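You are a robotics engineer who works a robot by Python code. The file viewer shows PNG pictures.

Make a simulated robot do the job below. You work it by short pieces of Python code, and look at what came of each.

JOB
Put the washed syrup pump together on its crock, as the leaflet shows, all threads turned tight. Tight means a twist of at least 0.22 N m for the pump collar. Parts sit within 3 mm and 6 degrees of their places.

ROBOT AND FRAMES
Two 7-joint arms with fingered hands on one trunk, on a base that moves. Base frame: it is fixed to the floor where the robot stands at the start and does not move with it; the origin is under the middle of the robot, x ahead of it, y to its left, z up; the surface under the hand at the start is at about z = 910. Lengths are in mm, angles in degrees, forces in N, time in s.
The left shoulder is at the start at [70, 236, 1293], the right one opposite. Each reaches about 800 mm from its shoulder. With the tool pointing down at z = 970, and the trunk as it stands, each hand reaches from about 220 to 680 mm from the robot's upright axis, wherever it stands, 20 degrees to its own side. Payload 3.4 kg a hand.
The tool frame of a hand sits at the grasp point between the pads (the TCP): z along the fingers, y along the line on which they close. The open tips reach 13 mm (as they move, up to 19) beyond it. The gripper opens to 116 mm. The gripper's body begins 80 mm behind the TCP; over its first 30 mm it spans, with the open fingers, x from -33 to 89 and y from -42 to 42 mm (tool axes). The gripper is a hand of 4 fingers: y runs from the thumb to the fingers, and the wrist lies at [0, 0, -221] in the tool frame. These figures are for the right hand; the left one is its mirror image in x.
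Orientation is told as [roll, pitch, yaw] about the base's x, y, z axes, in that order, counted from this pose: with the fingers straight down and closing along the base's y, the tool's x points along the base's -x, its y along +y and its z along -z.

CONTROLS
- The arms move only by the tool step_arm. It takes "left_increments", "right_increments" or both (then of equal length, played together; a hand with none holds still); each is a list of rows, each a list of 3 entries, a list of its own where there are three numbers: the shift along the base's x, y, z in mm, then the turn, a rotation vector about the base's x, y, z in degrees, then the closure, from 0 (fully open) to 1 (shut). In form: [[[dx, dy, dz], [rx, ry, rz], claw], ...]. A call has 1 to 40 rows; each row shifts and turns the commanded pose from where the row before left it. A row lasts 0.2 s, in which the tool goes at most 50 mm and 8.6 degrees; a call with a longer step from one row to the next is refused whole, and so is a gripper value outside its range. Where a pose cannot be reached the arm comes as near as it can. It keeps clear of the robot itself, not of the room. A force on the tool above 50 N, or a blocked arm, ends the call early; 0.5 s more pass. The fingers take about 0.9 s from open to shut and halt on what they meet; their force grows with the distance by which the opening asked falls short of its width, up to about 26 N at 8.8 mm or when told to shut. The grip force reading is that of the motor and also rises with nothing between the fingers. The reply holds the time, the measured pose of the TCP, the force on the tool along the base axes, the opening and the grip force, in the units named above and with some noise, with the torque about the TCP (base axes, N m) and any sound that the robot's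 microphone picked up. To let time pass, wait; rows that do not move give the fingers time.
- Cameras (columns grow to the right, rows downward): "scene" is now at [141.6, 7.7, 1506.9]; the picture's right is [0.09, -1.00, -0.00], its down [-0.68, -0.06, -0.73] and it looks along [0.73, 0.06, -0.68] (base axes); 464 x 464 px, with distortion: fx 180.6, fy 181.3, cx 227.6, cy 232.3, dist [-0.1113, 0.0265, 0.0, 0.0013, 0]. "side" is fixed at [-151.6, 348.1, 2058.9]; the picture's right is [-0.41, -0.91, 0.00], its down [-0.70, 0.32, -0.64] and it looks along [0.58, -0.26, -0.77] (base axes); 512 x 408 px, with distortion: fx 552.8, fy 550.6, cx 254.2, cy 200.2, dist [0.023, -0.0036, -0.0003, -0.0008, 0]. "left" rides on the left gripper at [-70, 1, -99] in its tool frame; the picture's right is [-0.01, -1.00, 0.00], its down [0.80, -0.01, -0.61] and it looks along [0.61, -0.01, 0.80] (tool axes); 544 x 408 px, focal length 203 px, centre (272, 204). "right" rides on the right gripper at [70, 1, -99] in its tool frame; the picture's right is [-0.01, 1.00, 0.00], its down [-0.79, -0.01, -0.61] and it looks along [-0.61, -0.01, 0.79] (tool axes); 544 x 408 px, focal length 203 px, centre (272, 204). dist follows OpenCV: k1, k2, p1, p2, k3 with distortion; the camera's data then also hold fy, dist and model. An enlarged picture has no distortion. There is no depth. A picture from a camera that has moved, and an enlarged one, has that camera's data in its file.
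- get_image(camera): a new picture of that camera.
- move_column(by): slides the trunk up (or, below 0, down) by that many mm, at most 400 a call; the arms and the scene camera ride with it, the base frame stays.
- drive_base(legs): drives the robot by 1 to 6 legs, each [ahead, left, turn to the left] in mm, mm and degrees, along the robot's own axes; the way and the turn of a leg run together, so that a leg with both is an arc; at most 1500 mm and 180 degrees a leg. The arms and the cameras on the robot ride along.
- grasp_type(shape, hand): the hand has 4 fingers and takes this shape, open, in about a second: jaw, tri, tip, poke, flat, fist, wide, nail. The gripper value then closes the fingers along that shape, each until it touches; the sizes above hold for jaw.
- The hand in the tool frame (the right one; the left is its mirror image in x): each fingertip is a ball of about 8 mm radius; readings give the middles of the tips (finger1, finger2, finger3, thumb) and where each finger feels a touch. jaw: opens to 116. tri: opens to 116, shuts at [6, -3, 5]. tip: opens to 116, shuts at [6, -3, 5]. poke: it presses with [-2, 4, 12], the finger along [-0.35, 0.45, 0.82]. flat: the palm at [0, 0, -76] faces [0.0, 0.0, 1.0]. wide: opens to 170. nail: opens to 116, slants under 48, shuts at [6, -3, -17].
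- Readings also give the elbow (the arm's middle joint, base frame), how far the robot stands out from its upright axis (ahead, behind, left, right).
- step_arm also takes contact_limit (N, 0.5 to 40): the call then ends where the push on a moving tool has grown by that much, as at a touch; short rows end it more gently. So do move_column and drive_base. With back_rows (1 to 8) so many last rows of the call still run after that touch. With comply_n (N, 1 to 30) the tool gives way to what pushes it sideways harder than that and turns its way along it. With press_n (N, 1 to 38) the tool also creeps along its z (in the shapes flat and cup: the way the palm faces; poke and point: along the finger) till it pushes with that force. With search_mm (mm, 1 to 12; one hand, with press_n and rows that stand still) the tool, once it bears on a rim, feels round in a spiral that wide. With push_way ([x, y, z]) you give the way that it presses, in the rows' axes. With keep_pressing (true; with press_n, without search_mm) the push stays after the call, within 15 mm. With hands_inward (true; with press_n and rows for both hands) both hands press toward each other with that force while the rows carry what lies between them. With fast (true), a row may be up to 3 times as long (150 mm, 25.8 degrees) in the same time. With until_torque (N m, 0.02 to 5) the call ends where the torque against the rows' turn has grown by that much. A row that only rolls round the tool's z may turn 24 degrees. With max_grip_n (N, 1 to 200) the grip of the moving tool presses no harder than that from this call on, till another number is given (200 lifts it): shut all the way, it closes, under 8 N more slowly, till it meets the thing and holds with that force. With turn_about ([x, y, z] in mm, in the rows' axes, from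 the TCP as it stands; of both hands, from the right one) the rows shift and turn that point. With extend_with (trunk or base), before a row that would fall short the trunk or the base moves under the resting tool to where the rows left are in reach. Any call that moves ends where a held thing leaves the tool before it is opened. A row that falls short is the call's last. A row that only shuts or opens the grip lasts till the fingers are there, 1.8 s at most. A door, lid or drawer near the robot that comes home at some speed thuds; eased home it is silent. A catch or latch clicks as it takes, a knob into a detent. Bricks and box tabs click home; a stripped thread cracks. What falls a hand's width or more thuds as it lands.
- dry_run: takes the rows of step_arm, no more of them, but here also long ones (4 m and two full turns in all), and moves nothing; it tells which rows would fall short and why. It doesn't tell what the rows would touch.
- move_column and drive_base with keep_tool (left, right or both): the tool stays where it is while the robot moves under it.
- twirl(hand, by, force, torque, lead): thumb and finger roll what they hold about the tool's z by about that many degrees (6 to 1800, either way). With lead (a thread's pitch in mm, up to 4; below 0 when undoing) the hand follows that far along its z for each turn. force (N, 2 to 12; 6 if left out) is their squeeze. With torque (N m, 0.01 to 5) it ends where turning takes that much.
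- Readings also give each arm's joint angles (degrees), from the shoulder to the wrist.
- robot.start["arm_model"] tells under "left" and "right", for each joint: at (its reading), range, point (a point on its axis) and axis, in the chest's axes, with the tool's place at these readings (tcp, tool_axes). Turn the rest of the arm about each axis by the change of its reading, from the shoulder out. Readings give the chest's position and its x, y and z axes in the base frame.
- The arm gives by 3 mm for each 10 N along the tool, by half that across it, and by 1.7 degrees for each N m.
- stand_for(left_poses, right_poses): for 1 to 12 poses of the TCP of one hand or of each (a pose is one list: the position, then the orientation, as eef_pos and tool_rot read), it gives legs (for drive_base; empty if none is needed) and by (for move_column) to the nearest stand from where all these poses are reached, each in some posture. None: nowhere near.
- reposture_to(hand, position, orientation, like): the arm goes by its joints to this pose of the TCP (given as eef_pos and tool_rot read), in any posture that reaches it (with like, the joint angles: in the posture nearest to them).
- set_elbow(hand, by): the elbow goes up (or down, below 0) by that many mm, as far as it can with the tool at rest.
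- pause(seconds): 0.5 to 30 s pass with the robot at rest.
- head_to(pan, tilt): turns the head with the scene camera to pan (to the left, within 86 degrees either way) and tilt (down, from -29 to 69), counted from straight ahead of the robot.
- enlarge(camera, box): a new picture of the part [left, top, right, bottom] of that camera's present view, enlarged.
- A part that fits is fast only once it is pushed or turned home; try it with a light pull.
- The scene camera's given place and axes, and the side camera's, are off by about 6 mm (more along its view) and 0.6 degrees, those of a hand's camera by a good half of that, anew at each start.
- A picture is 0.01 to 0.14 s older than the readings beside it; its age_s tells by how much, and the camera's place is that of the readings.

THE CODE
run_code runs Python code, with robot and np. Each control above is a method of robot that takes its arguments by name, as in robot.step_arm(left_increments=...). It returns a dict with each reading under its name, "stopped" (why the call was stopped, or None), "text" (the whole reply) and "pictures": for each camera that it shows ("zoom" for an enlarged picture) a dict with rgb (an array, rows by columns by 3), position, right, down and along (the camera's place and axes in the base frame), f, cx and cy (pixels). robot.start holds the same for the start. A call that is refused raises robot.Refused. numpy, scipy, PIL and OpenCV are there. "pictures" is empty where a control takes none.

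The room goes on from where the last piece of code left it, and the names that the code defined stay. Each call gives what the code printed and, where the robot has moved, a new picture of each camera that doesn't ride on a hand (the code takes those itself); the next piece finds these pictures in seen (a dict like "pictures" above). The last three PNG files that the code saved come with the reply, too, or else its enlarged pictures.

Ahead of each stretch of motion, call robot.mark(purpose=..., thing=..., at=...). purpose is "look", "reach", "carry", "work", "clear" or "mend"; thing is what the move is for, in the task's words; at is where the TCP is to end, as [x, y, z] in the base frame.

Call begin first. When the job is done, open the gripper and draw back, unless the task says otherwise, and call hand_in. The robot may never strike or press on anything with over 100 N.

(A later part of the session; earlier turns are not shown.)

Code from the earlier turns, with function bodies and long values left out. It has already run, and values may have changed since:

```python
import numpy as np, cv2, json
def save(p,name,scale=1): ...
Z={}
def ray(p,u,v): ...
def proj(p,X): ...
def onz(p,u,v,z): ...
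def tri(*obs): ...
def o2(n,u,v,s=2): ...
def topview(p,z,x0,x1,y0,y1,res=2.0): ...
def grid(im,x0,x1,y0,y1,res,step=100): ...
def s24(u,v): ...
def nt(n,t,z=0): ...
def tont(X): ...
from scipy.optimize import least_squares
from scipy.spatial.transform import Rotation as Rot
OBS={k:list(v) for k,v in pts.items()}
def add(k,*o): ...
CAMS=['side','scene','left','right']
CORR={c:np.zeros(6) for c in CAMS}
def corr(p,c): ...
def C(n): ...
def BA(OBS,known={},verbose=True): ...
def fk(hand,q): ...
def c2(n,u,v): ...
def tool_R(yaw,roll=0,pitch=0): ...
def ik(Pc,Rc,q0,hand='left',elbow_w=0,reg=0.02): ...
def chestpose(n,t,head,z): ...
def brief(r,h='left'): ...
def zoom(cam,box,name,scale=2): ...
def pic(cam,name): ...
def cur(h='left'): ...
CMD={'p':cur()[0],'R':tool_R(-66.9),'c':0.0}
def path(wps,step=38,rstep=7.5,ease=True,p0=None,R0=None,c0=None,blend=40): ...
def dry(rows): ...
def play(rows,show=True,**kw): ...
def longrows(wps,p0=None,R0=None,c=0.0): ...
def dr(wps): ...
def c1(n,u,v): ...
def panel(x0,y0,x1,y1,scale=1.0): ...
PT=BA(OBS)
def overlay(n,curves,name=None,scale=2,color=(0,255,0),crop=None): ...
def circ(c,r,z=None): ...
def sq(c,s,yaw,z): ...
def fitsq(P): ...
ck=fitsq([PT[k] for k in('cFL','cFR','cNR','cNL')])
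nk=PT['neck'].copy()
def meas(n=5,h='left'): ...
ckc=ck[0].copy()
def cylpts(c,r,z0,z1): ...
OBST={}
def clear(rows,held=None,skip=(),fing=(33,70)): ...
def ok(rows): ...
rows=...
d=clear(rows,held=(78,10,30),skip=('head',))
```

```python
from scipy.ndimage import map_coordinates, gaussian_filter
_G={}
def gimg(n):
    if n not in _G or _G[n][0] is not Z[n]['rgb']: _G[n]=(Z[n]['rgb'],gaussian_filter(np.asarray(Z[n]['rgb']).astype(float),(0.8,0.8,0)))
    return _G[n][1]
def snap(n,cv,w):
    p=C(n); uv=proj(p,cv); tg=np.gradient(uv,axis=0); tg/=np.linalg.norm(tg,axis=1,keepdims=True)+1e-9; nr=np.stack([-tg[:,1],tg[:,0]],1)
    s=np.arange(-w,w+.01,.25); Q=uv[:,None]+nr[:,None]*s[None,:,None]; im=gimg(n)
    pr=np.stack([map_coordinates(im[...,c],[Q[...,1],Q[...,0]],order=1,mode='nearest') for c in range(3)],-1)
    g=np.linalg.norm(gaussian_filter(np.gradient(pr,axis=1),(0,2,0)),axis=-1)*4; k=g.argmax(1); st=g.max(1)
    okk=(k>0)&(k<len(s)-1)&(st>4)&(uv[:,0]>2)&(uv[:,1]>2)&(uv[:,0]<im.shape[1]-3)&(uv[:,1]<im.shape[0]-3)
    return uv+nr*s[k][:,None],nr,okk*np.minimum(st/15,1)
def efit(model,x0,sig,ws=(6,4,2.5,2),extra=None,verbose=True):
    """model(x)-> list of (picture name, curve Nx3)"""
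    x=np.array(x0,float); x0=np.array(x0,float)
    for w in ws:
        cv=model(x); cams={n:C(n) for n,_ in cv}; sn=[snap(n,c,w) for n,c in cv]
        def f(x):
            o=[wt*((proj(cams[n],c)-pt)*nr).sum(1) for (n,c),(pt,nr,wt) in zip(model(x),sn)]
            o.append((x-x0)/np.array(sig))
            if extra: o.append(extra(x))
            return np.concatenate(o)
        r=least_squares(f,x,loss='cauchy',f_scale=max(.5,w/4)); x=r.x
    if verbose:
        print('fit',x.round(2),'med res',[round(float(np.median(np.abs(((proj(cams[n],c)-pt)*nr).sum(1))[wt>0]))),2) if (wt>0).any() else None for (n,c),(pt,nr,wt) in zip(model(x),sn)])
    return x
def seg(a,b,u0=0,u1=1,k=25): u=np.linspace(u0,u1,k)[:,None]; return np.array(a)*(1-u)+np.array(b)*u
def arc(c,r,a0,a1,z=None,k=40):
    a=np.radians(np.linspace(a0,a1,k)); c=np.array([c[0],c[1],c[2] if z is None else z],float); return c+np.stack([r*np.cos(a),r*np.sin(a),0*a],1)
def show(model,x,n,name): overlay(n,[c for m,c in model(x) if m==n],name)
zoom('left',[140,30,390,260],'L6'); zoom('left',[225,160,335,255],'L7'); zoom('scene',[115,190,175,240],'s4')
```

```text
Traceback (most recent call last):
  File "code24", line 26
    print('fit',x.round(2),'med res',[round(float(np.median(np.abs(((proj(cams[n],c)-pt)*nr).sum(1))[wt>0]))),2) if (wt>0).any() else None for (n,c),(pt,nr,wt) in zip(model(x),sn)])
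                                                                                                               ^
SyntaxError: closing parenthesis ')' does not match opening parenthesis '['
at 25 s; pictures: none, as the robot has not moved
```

```python
from scipy.ndimage import map_coordinates, gaussian_filter
_G={}
def gimg(n):
    if n not in _G or _G[n][0] is not Z[n]['rgb']: _G[n]=(Z[n]['rgb'],gaussian_filter(np.asarray(Z[n]['rgb']).astype(float),(0.8,0.8,0)))
    return _G[n][1]
def snap(n,cv,w):
    p=C(n); uv=proj(p,cv); tg=np.gradient(uv,axis=0); tg/=np.linalg.norm(tg,axis=1,keepdims=True)+1e-9; nr=np.stack([-tg[:,1],tg[:,0]],1)
    s=np.arange(-w,w+.01,.25); Q=uv[:,None]+nr[:,None]*s[None,:,None]; im=gimg(n)
    pr=np.stack([map_coordinates(im[...,c],[Q[...,1],Q[...,0]],order=1,mode='nearest') for c in range(3)],-1)
    g=np.linalg.norm(gaussian_filter(np.gradient(pr,axis=1),(0,2,0)),axis=-1)*4; k=g.argmax(1); st=g.max(1)
    okk=(k>0)&(k<len(s)-1)&(st>3)&(uv[:,0]>2)&(uv[:,1]>2)&(uv[:,0]<im.shape[1]-3)&(uv[:,1]<im.shape[0]-3)
    return uv+nr*s[k][:,None],nr,okk*np.minimum(st/12,1)
def efit(model,x0,sig,ws=(6,4,2.5,2),extra=None,verbose=True):
    x=np.array(x0,float); x0=np.array(x0,float)
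    for w in ws:
        cv=model(x); cams={n:C(n) for n,_ in cv}; sn=[snap(n,c,w) for n,c in cv]
        def f(x):
            o=[wt*((proj(cams[n],c)-pt)*nr).sum(1) for (n,c),(pt,nr,wt) in zip(model(x),sn)]
            o.append((x-x0)/np.array(sig))
            if extra: o.append(extra(x))
            return np.concatenate(o)
        r=least_squares(f,x,loss='cauchy',f_scale=max(.5,w/4)); x=r.x
    if verbose:
        out=[]
        for (n,c),(pt,nr,wt) in zip(model(x),sn):
            e=np.abs(((proj(cams[n],c)-pt)*nr).sum(1))[wt>0]
            out.append((round(float(np.median(e)),2),len(e)) if len(e) else None)
        print('fit',x.round(2),'res',out)
    return x
def seg(a,b,u0=0,u1=1,k=25): u=np.linspace(u0,u1,k)[:,None]; return np.array(a)*(1-u)+np.array(b)*u
def arc(c,r,a0,a1,z=None,k=40):
    a=np.radians(np.linspace(a0,a1,k)); c=np.array([c[0],c[1],c[2] if z is None else z],float); return c+np.stack([r*np.cos(a),r*np.sin(a),0*a],1)
def show(model,x,n,name): overlay(n,[c for m,c in model(x) if m==n],name)
zoom('left',[140,30,390,260],'L6'); zoom('left',[225,160,335,255],'L7'); zoom('scene',[115,190,175,240],'s4')
```

```text
at 25 s; pictures: L6.png, L7.png, s4.png
```

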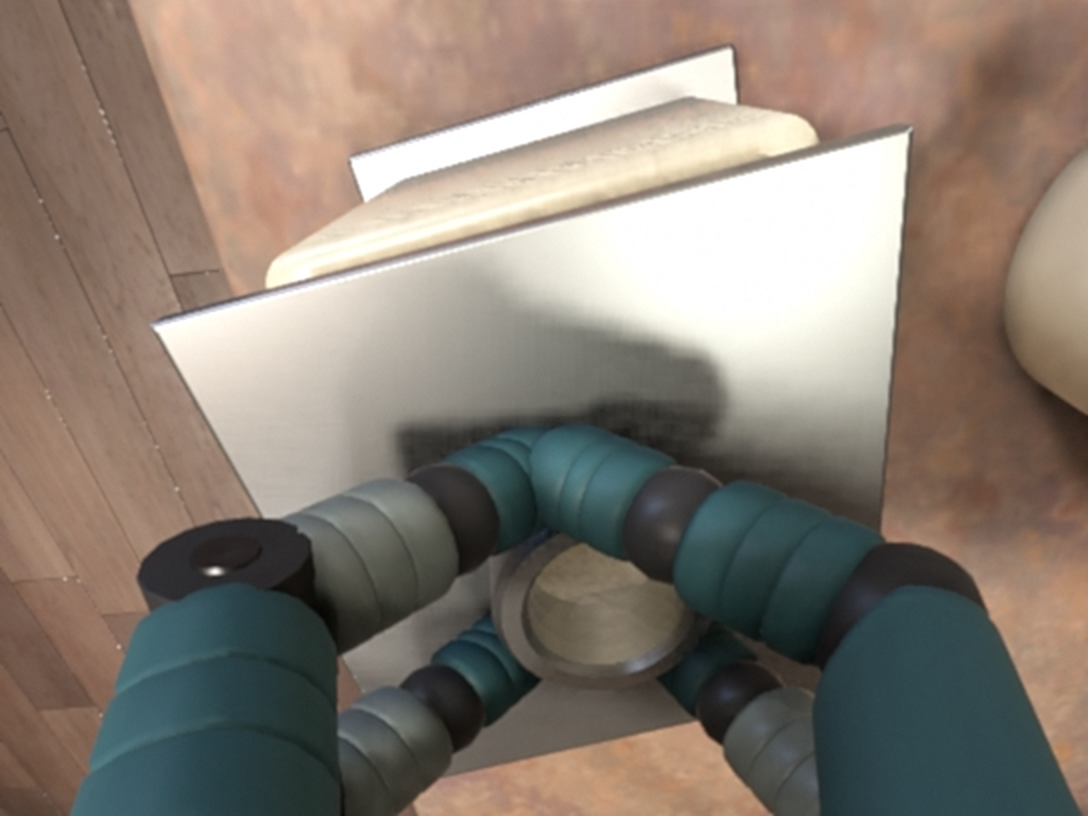

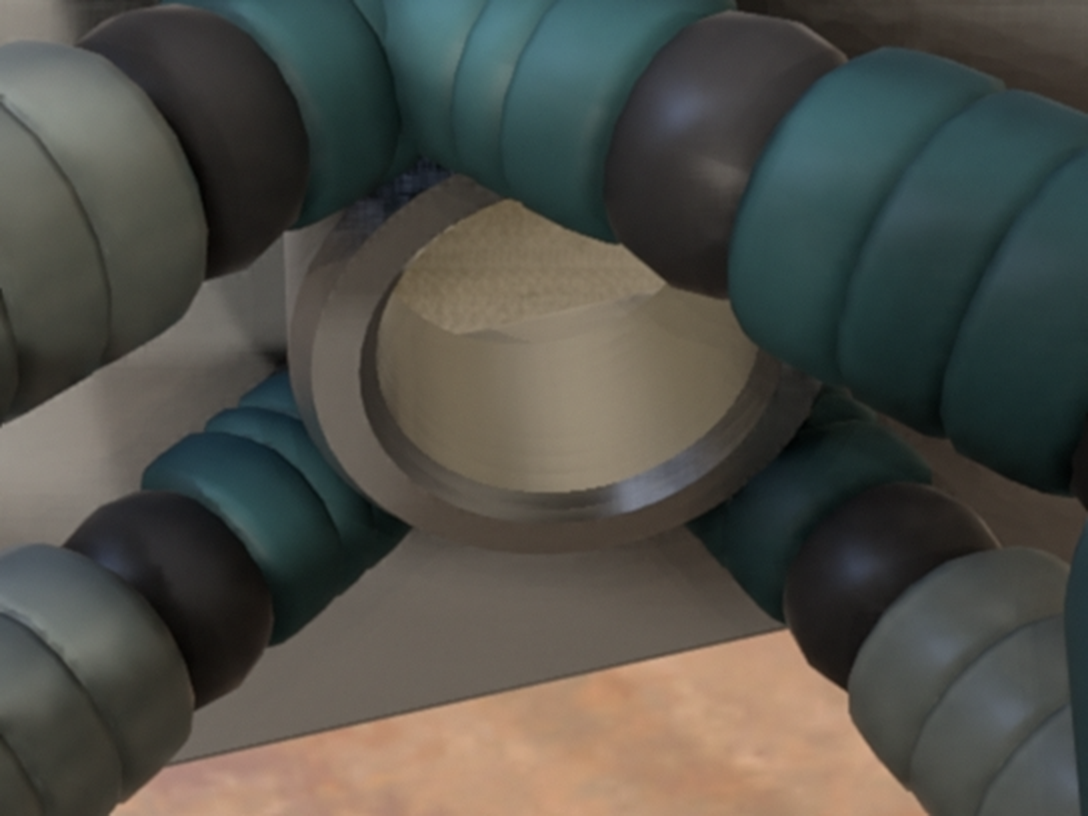

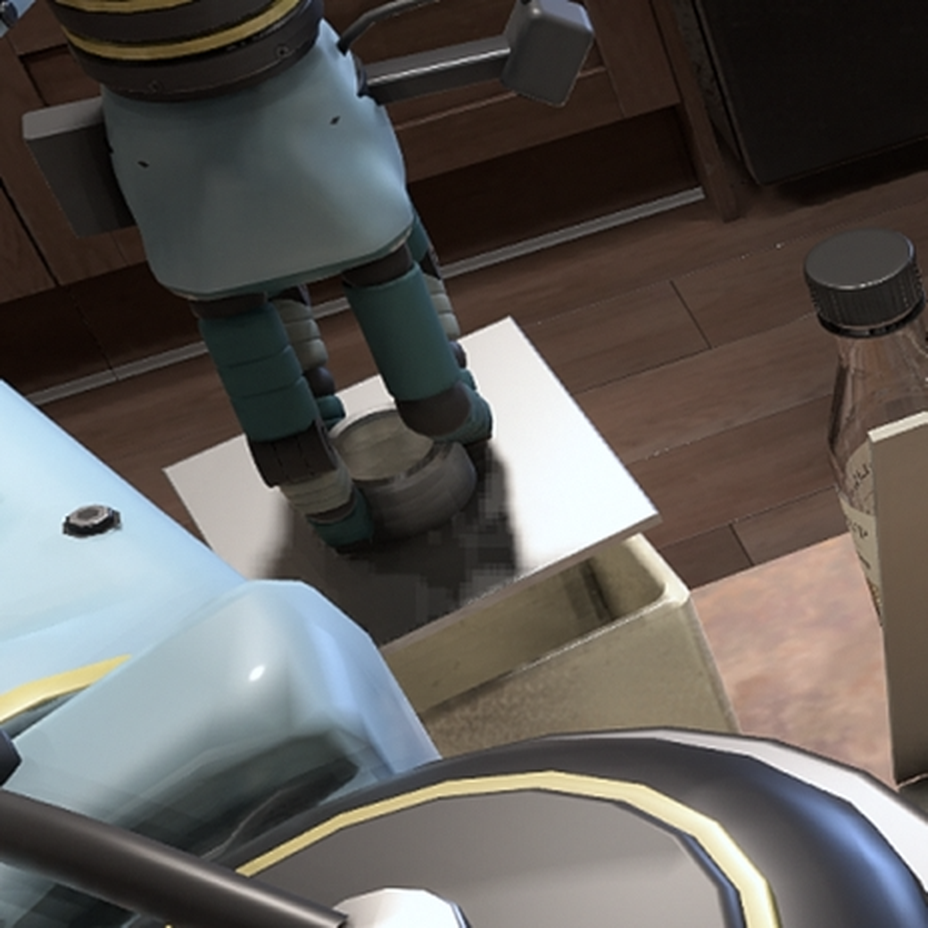

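```python
add('plateNR',('L6',731,49)); add('plateFR',('L6',352,162),('L2',892,25)); add('cNR',('s4',675,592))
add('hFR',('L6',153,327),('s4',511,317)); add('hNR',('L6',911,132),('s4',661,514)); add('hFL',('s4',163,468),('s3',138,362))
add('lidA',('L3',372,191)); add('lidB',('L3',665,106)); add('lidD',('L3',471,410)); add('collar',('L3',934,215))
add('lidA',('L4',305,244)); add('lidB',('L4',723,134))
OBS['lidA']=[o for o in OBS['lidA'] if o[0]!='L4'];OBS['lidB']=[o for o in OBS['lidB'] if o[0]!='L4']
add('standTL',('s4',870,432))
PT=BA(OBS,verbose=False); print({c:CORR[c].round(2) for c in CAMS})
for k in ['hFR','hNR','hFL','cFL','cFR','cNR','cNL','plateNR','plateFR','neck']: print(k,PT[k].round(1),[round(float(np.linalg.norm(proj(C(n),PT[k])-[(u+.5)/2-.5,(v+.5)/2-.5])),1) for n,u,v in OBS[k]])
def lidpts(x):
    R=Rot.from_euler('xyz',x[3:6],degrees=True).as_matrix(); s=109.4/2
    return R,[x[:3]+R@np.array(v) for v in [(s,s,0),(s,-s,0),(-s,-s,0),(-s,s,0)]]  # FL FR NR NL
def lidmodel(x):
    R,(FL,FR,NR,NL)=lidpts(x)
    return [('L6',seg(FR,NR,.03,.97)),('L6',seg(FR,FL,.02,.25)),('L6',seg(NR,NL,.02,.42)),('L7',seg(FL,NL,.2,.75)),
            ('s4',seg(FR,NR,.03,.97)),('s4',seg(FR,FL,.02,.12)),('s4',seg(FL,FR,.02,.2)),('s4',seg(NR,NL,.02,.6)),('s4',seg(FL,NL,.02,.3))]
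def f(x):
    R,(FL,FR,NR,NL)=lidpts(x); return np.concatenate([FL-PT['hFL'],FR-PT['hFR'],NR-PT['hNR'],x[3:5]*.3])
xl=least_squares(f,[800,332,1084,0,0,31]).x; print(xl.round(2))
xl=efit(lidmodel,xl,[5,5,5,3,3,3]); 
ck=fitsq([PT[k] for k in('cFL','cFR','cNR','cNL')]); print(ck)
pl=(PT['plateFR']-PT['plateNR']); print('plate',np.linalg.norm(pl),np.degrees(np.arctan2(pl[1],pl[0])),(PT['plateFR']+PT['plateNR'])/2+np.cross([0,0,1],pl)/2)
ckc=ck[0]
overlay('L6',[c for m,c in lidmodel(xl) if m=='L6']+[sq(ckc,106,ck[2],ckc[2]-1.5)],'o1.png'); overlay('s4',[c for m,c in lidmodel(xl) if m=='s4']+[sq(ckc,106,ck[2],ckc[2]-1.5)],'o2.png')
print(cur()[0],CMD['p'])
```

```text
{'side': array([ 2.5 ,  1.36, -0.04, -0.07, -0.01, -0.11]), 'scene': array([-5.23,  3.36, -9.35,  0.02, -0.21,  0.22]), 'left': array([-3.18,  0.42, -1.64,  0.25,  0.25, -0.17]), 'right': array([ 0.93,  2.58,  5.65, -0.06, -0.05,  0.02])}
hFR [ 874.5  314.4 1089.8] [0.6, 0.8]
hNR [ 778.7  259.7 1079.9] [0.4, 0.6]
hFL [ 819.7  409.7 1084.7] [0.2, 0.3]
cFL [ 818.4  403.9 1042.3] [0.2, 1.1, 0.9]
cFR [ 869.6  318.7 1043.2] [0.9, 0.9, 0.1]
cNR [ 782.6  265.3 1045. ] [0.2, 0.7, 0.9, 0.9]
cNL [ 731.9  350.8 1044.3] [0.4, 0.4, 0.9]
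plateNR [778.7 246.9 913. ] [0.0, 1.1, 1.3, 1.1]
plateFR [887.9 313.6 910.3] [0.2, 0.1]
neck [571.2 -33.5 950.6] [0.7, 0.5, 0.4, 0.3]
[ 799.52  334.74 1082.48   -2.43   -4.86   29.83]
fit [ 799.04  334.8  1082.58   -3.07   -5.5    30.18] res [(1.38, 13), (0.26, 25), (0.25, 25), (0.41, 20), (0.09, 25), (0.45, 25), (0.01, 25), (0.21, 19), (0.14, 25)]
(array([ 800.65606548,  334.69664765, 1043.71794409]), np.float64(100.59432742396059), np.float64(31.175122286632657))
plate 128.0433758070081 31.402511486898877 [799.94553777 334.83491031 911.64262849]
[ 801.8  333.8 1099.8] [ 800.26461483  331.99296299 1100.        ]
at 25 s; pictures: o1.png, o2.png
```

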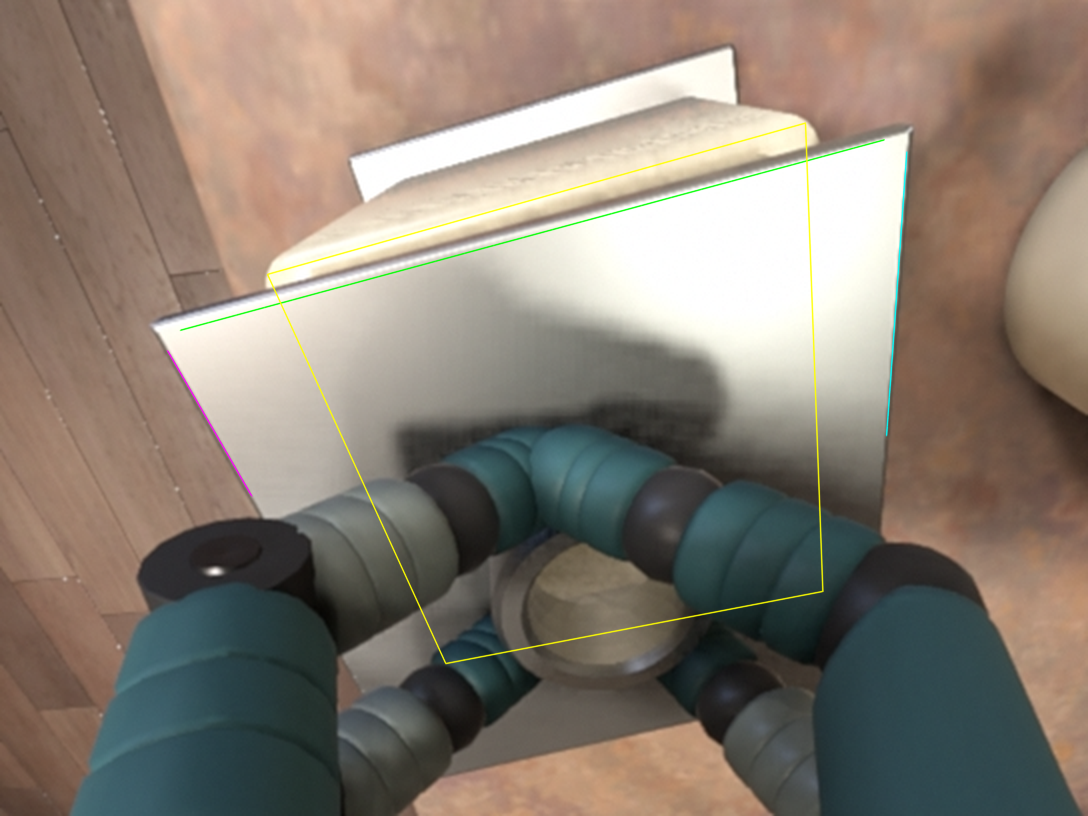

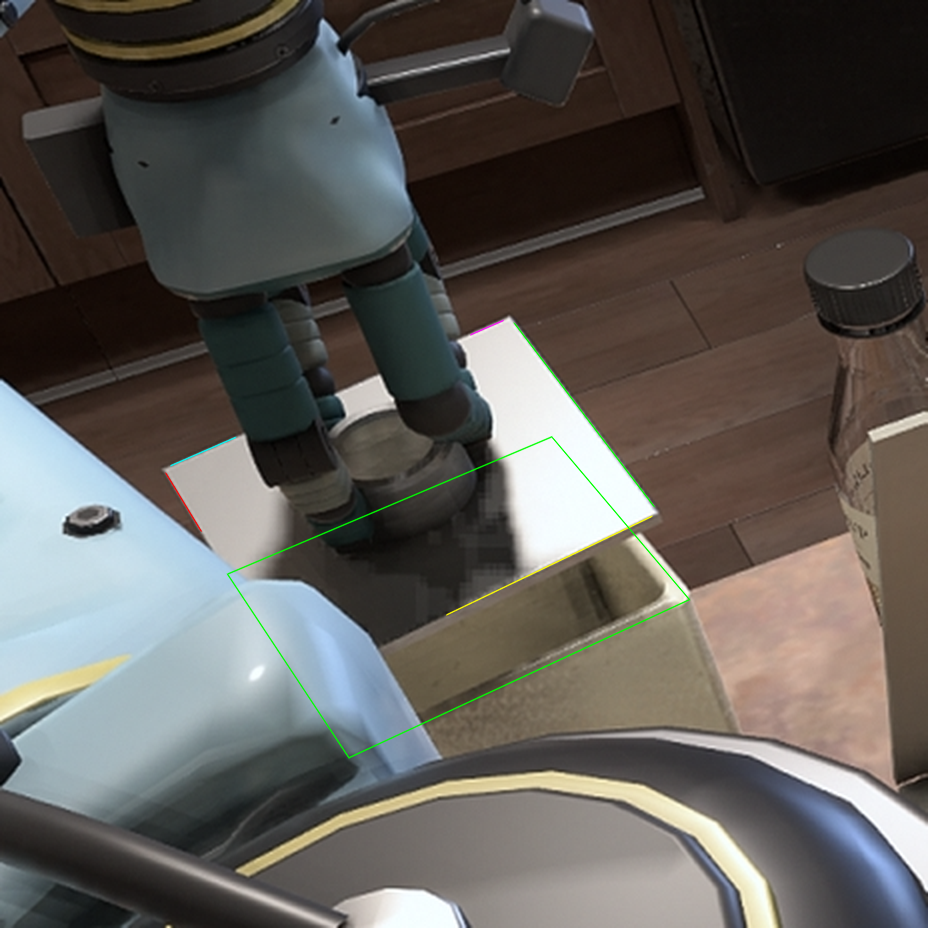

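```python
def moveobj(c_now,R_now,c_tgt,R_tgt):
    """hand command that brings a held thing from its measured pose to the target pose"""
    dR=R_tgt@R_now.T; ph=cur()[0]
    P=np.array(c_tgt)+dR@(ph-np.array(c_now))
    return CMD['p']+(P-ph), dR@CMD['R']
eul=lambda *a: Rot.from_euler('xyz',a,degrees=True).as_matrix()
CK=np.array([800.4,334.7,1043.7]); CKY=31.2
P,R=moveobj([799.3,334.8,1082.5],eul(-2.7,-5.2,30.0),[CK[0],CK[1],1062],eul(0,0,CKY))
rows=path([(P,R)],step=8,rstep=2)
if ok(rows):
    r=play(rows); print(r['left_fingertips'])
    zoom('left',[140,30,390,260],'L8'); zoom('scene',[115,190,175,240],'s5'); zoom('side',[45,140,140,235],'s6')
```

```text
5 every row is in reach
t 26.4 stopped None pos [803.2, 331.1, 1079.7] nt [ 868.7  -13.6 1079.7] rot [-5.6, 1.5, -72.2] F [0.0, -1.1, -2.1] M [-0.05, -0.04, -0.03] gap 11.5 grip 25.8 q [97.9, 105.7, -111.3, 33.9, 100.0, -86.2, 12.5]
["left joints allow a turn about the tool's z of: [180.0, -160.0]"]
[[-19.5, 6.6, 2.2], [18.8, 12.1, 2.9], [18.5, -20.2, 5.9], [-20.4, 1.4, -2.4]]
at 26 s; pictures: scene, side, L8.png, s5.png, s6.png
```

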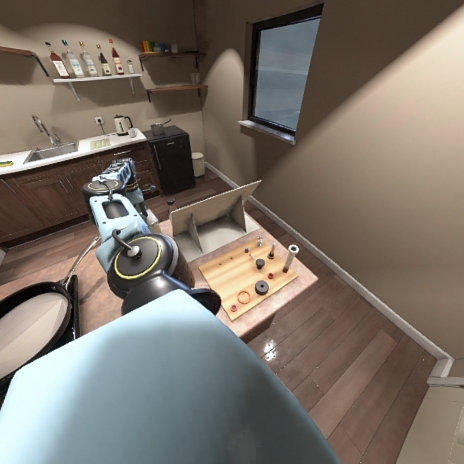

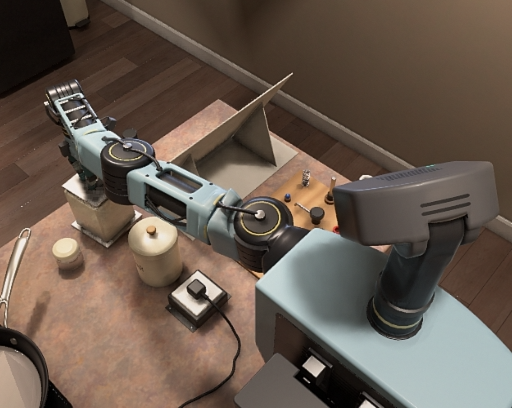

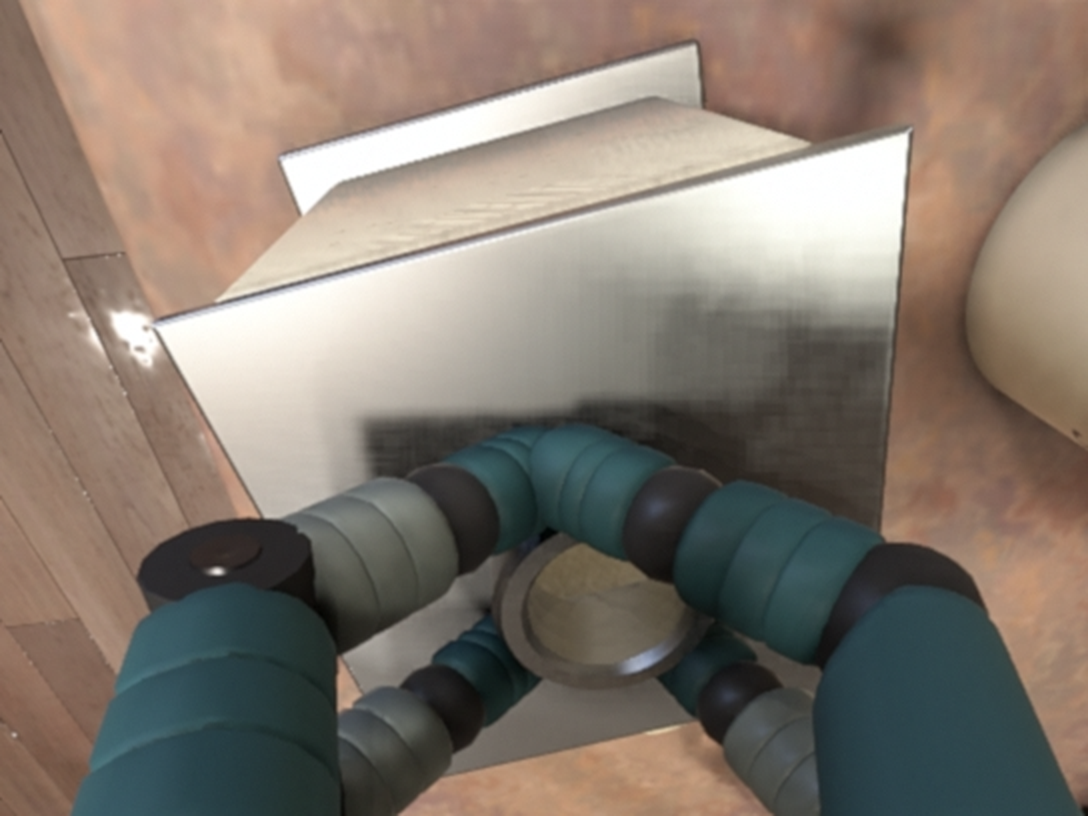

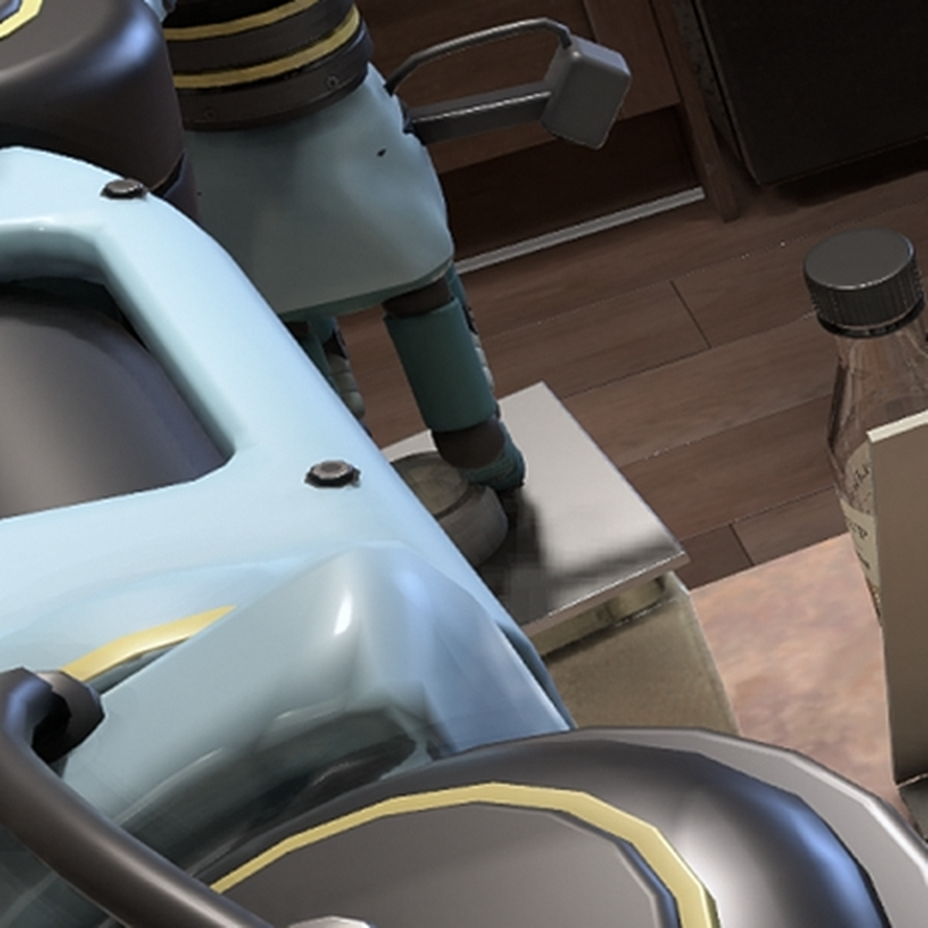

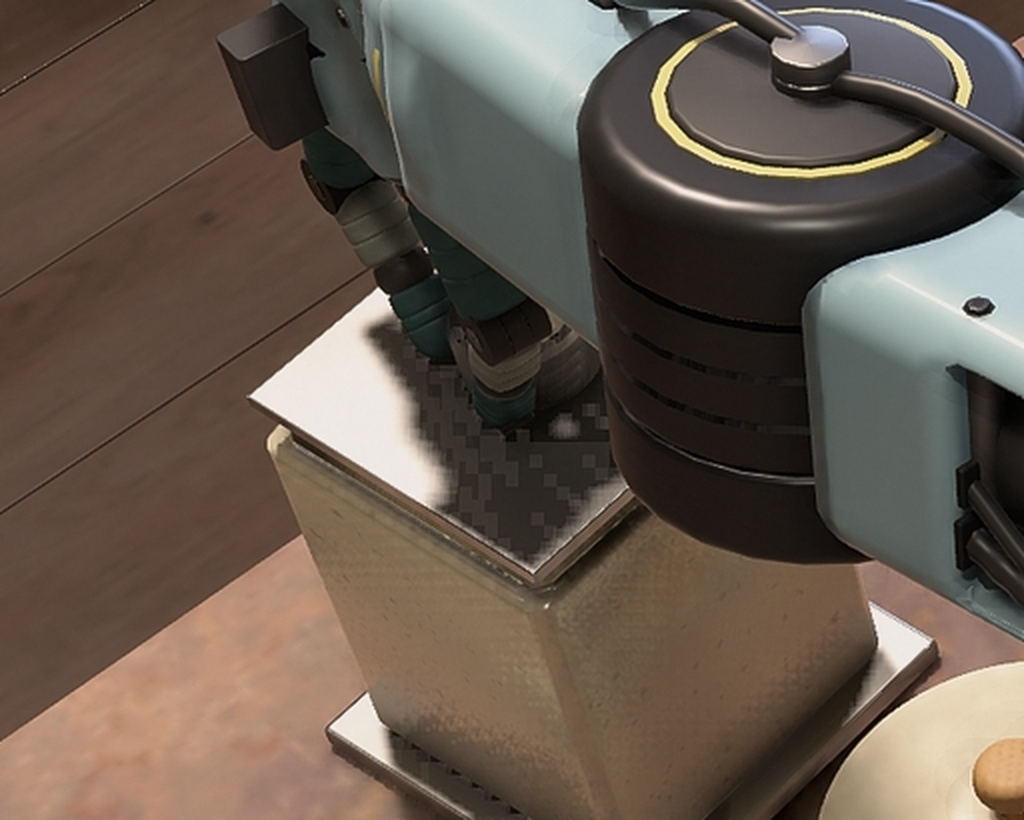

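```python
def px(u,v): return np.array([(u+.5)/2-.5,(v+.5)/2-.5])
for k,q in [('plateNR',(695,43)),('plateFR',(280,157))]: print(k,(proj(C('L8'),PT[k])-px(*q)).round(1))
def f(x):
    R,(FL,FR,NR,NL)=lidpts(x); o=[]
    for n,P,q in [('L8',FR,(153,327)),('L8',NR,(911,132)),('s5',FR,(542,381)),('s5',NR,(686,554)),('s6',FL,(247,398)),('s6',NL,(533,573))]:
        p=C(n); o.extend((proj(p,P)-px(*q))*np.linalg.norm(P-p['position'])/p['f'])
    return np.array(o)
rr=least_squares(f,[800,334,1062,0,0,31]); print(rr.x.round(2),rr.fun.round(1))
xl=rr.x
overlay('s6',[sq(CK,106,CKY,1042.2),sq(CK,106,CKY,1000),sq(CK,109.4,CKY,1062)],'o1.png')
```

```text
plateNR [-1.1  5.2]
plateFR [1.6 6.2]
[ 7.99930e+02  3.30870e+02  1.06263e+03 -1.17000e+00 -3.10000e-01
  3.06100e+01] [ 1.1  1.5 -1.4  2.2  1.6 -0.3  0.7 -1.2  1.9 -1.1  0.8  0. ]
at 26 s; pictures: o1.png
```

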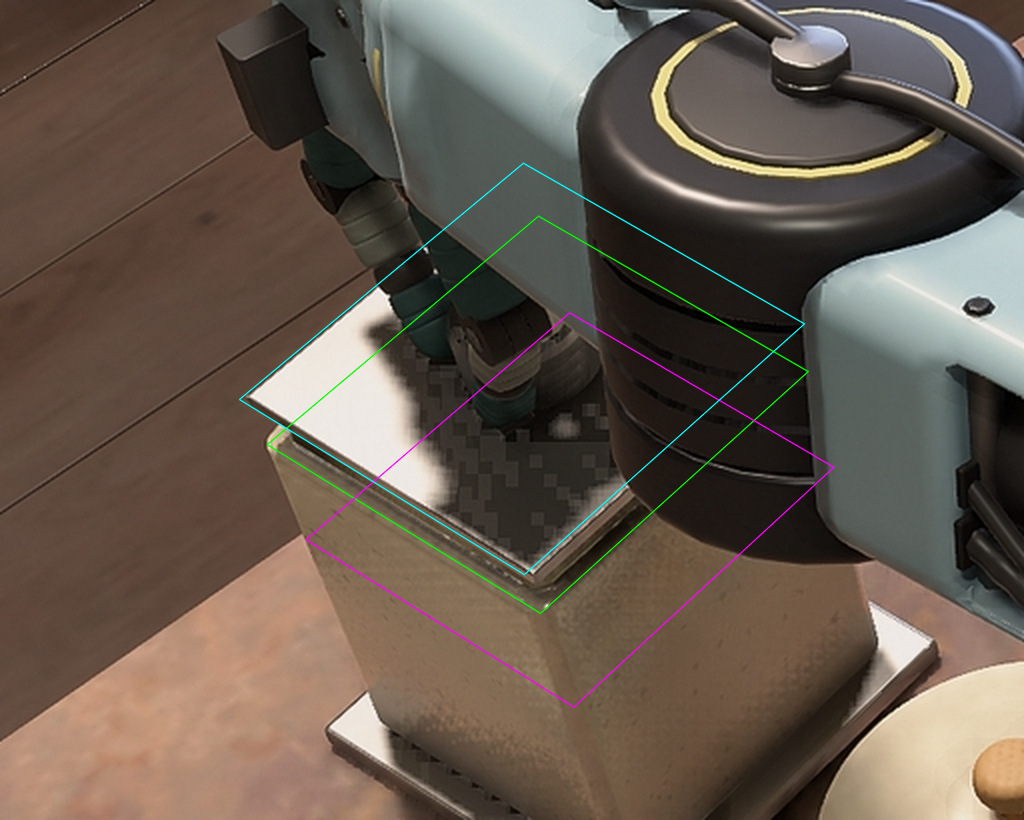

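```python
rows=[[[0.3,2.8,-2],[0.6,0,0.4],1.0],[[0,0,-4],[0,0,0],1.0]]+[[[0,0,-3],[0,0,0],1.0]]*5
r=play(rows,contact_limit=6); print(r['left_fingertips'])
zoom('left',[140,30,390,260],'L9'); zoom('scene',[115,190,175,240],'s7'); zoom('side',[45,140,140,235],'s8')
overlay('s8',[sq(CK,109,CKY,1047)],'s8.png');overlay('s7',[sq(CK,109,CKY,1047)],'s7.png');overlay('L9',[sq(CK,109,CKY,1047)],'L9.png')
```

```text
t 28.3 stopped stopped in row 7 (left hand): the force on the tool changed by as much as was asked; the commanded pose now lies on the row's line, as far along as the tool got pos [803.8, 334.1, 1065.2] nt [ 870.4  -11.1 1065.2] rot [-5.4, 2.2, -71.7] F [0.2, -0.4, -1.0] M [-0.03, 0.04, 0.01] gap 11.6 grip 26.3 q [101.7, 103.6, -119.8, 30.2, 103.7, -84.1, 11.1]
["left joints allow a turn about the tool's z of: [180.0, -160.0]", "stopped in row 7 (left hand): the force on the tool changed by as much as was asked; the commanded pose now lies on the row's line, as far along as the tool got"]
[[-19.5, 6.6, 2.2], [18.8, 12.1, 2.9], [19.3, -21.1, 6.0], [-20.4, 1.4, -2.4]]
at 28 s; pictures: scene, side, s8.png, s7.png, L9.png
```

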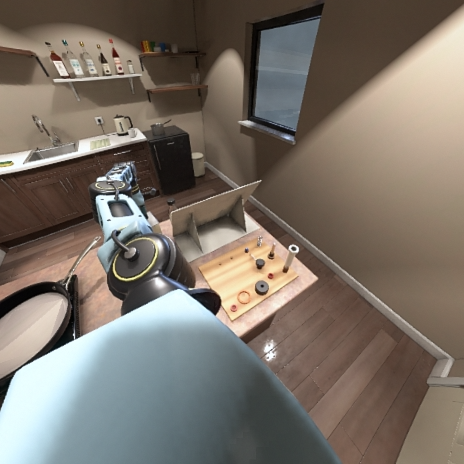

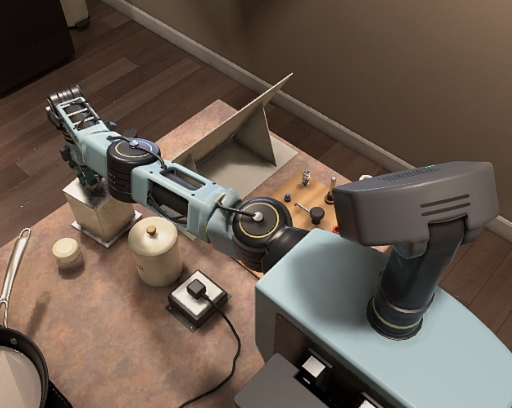

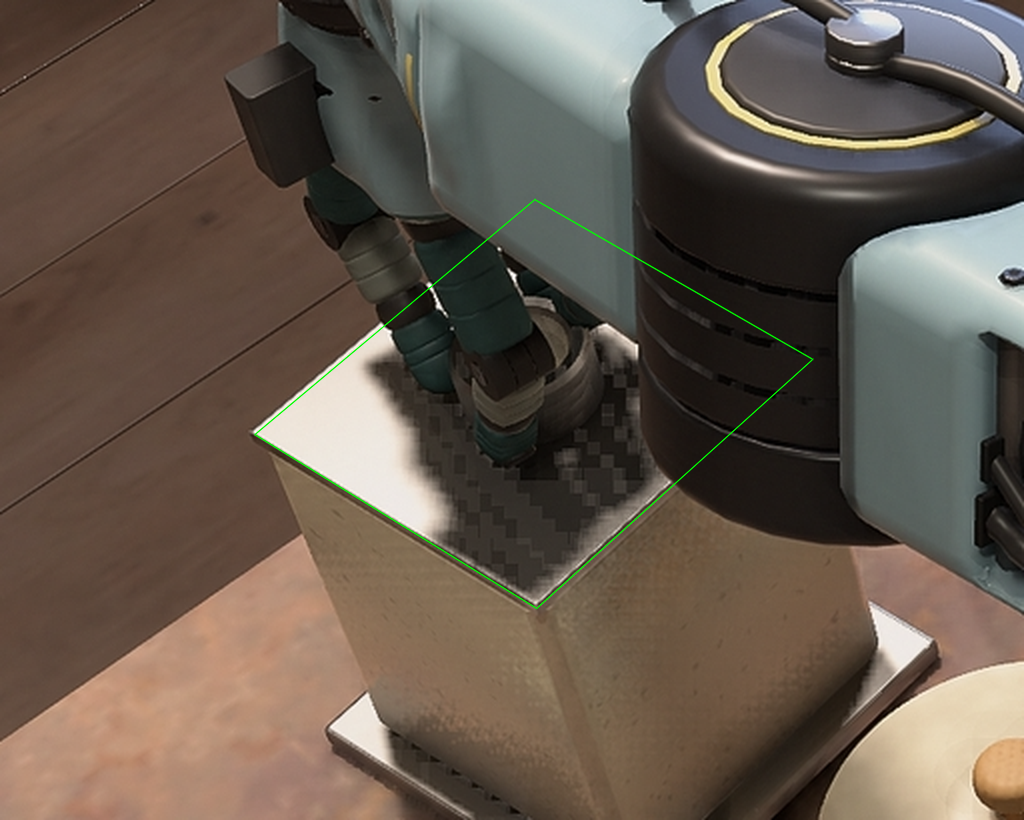

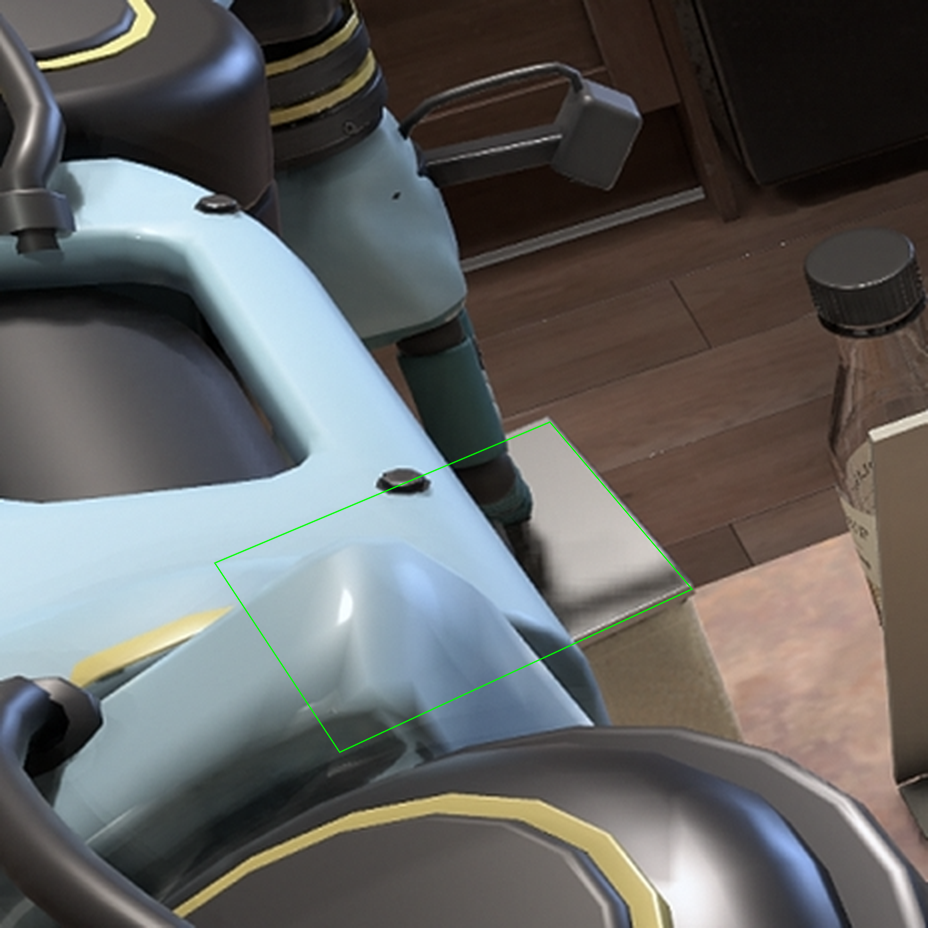

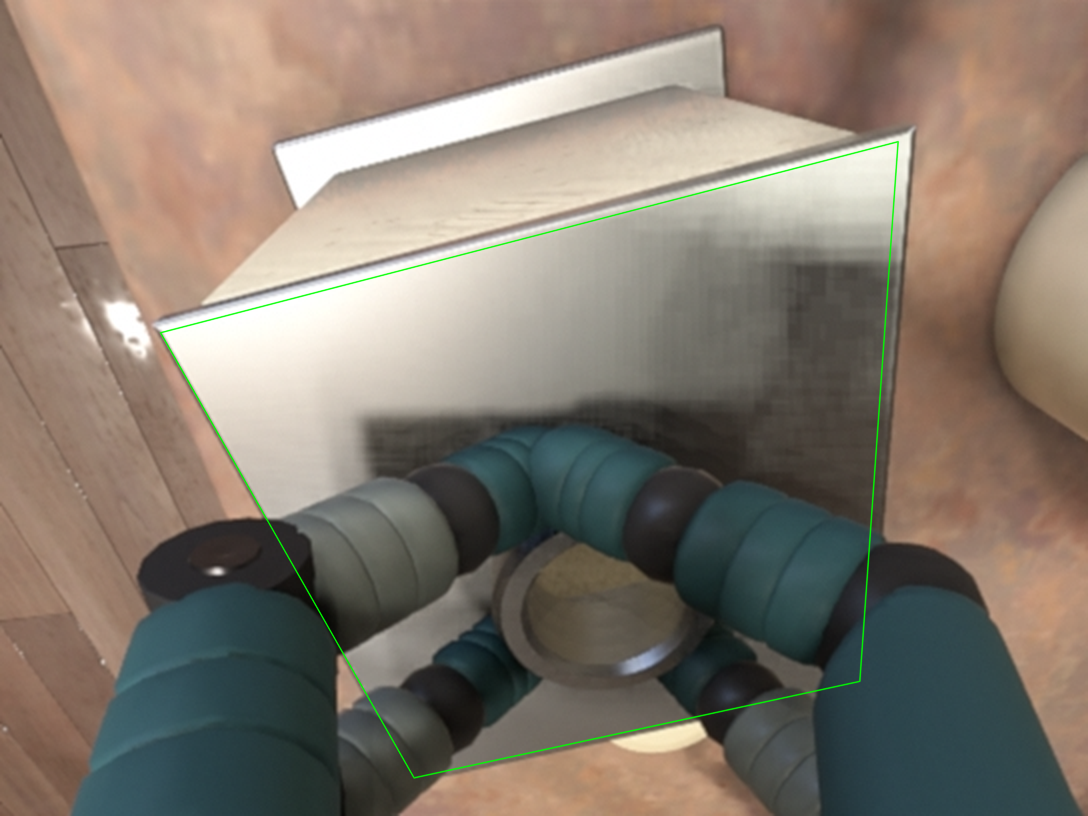

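```python
robot.mark(purpose='work',thing='lid',at=[803.,334.,1063.])
r=play([[[0,0,0],[0,0,0],1.0]]*3,press_n=10,push_way=[0,0,-1]); print(r.get('left_mean force'))
robot.mark(purpose='clear',thing='lid',at=[800.,335.,1125.])
rows=[[[0,0,0],[0,0,0],0.5]]
r=play(rows)
CMD['p'],CMD['R']=cur()
rows=path([([CK[0]+2,CK[1],1090],None,0.45),([CK[0],CK[1],1125],tool_R(-70),0.4)],step=22)
r=play(rows)
zoom('left',[160,30,384,220],'L10'); zoom('scene',[115,190,175,240],'s9'); zoom('side',[45,140,140,235],'s10')
```

```text
t 29.1 stopped None pos [803.4, 334.4, 1065.0] nt [ 870.2  -10.7 1065. ] rot [-5.5, 2.1, -71.7] F [2.0, 1.2, 8.3] M [-0.07, 0.04, 0.0] gap 11.7 grip 26.2 q [103.3, 102.7, -122.6, 28.2, 105.2, -84.0, 10.1]
["left joints allow a turn about the tool's z of: [180.0, -160.0]"]
[1.9, -0.04, 3.9]
t 31.5 stopped None pos [805.1, 333.4, 1068.8] nt [ 871.3  -12.2 1068.8] rot [-4.9, 1.8, -71.7] F [-2.7, -0.7, 8.7] M [-0.05, -0.31, -0.01] gap 59.6 grip 0.1 q [102.5, 103.0, -120.8, 28.8, 104.4, -83.9, 10.3]
["left joints allow a turn about the tool's z of: [180.0, -160.0]"]
t 33.1 stopped None pos [797.4, 335.2, 1118.0] nt [ 865.    -7.5 1118. ] rot [-0.6, 0.3, -70.1] F [1.4, 0.2, 0.2] M [-0.02, -0.02, 0.01] gap 68.3 grip 0.0 q [90.3, 116.5, -95.1, 51.5, 93.0, -86.7, 21.6]
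["left joints allow a turn about the tool's z of: [190.0, -150.0]"]
at 33 s; pictures: scene, side, L10.png, s9.png, s10.png
```

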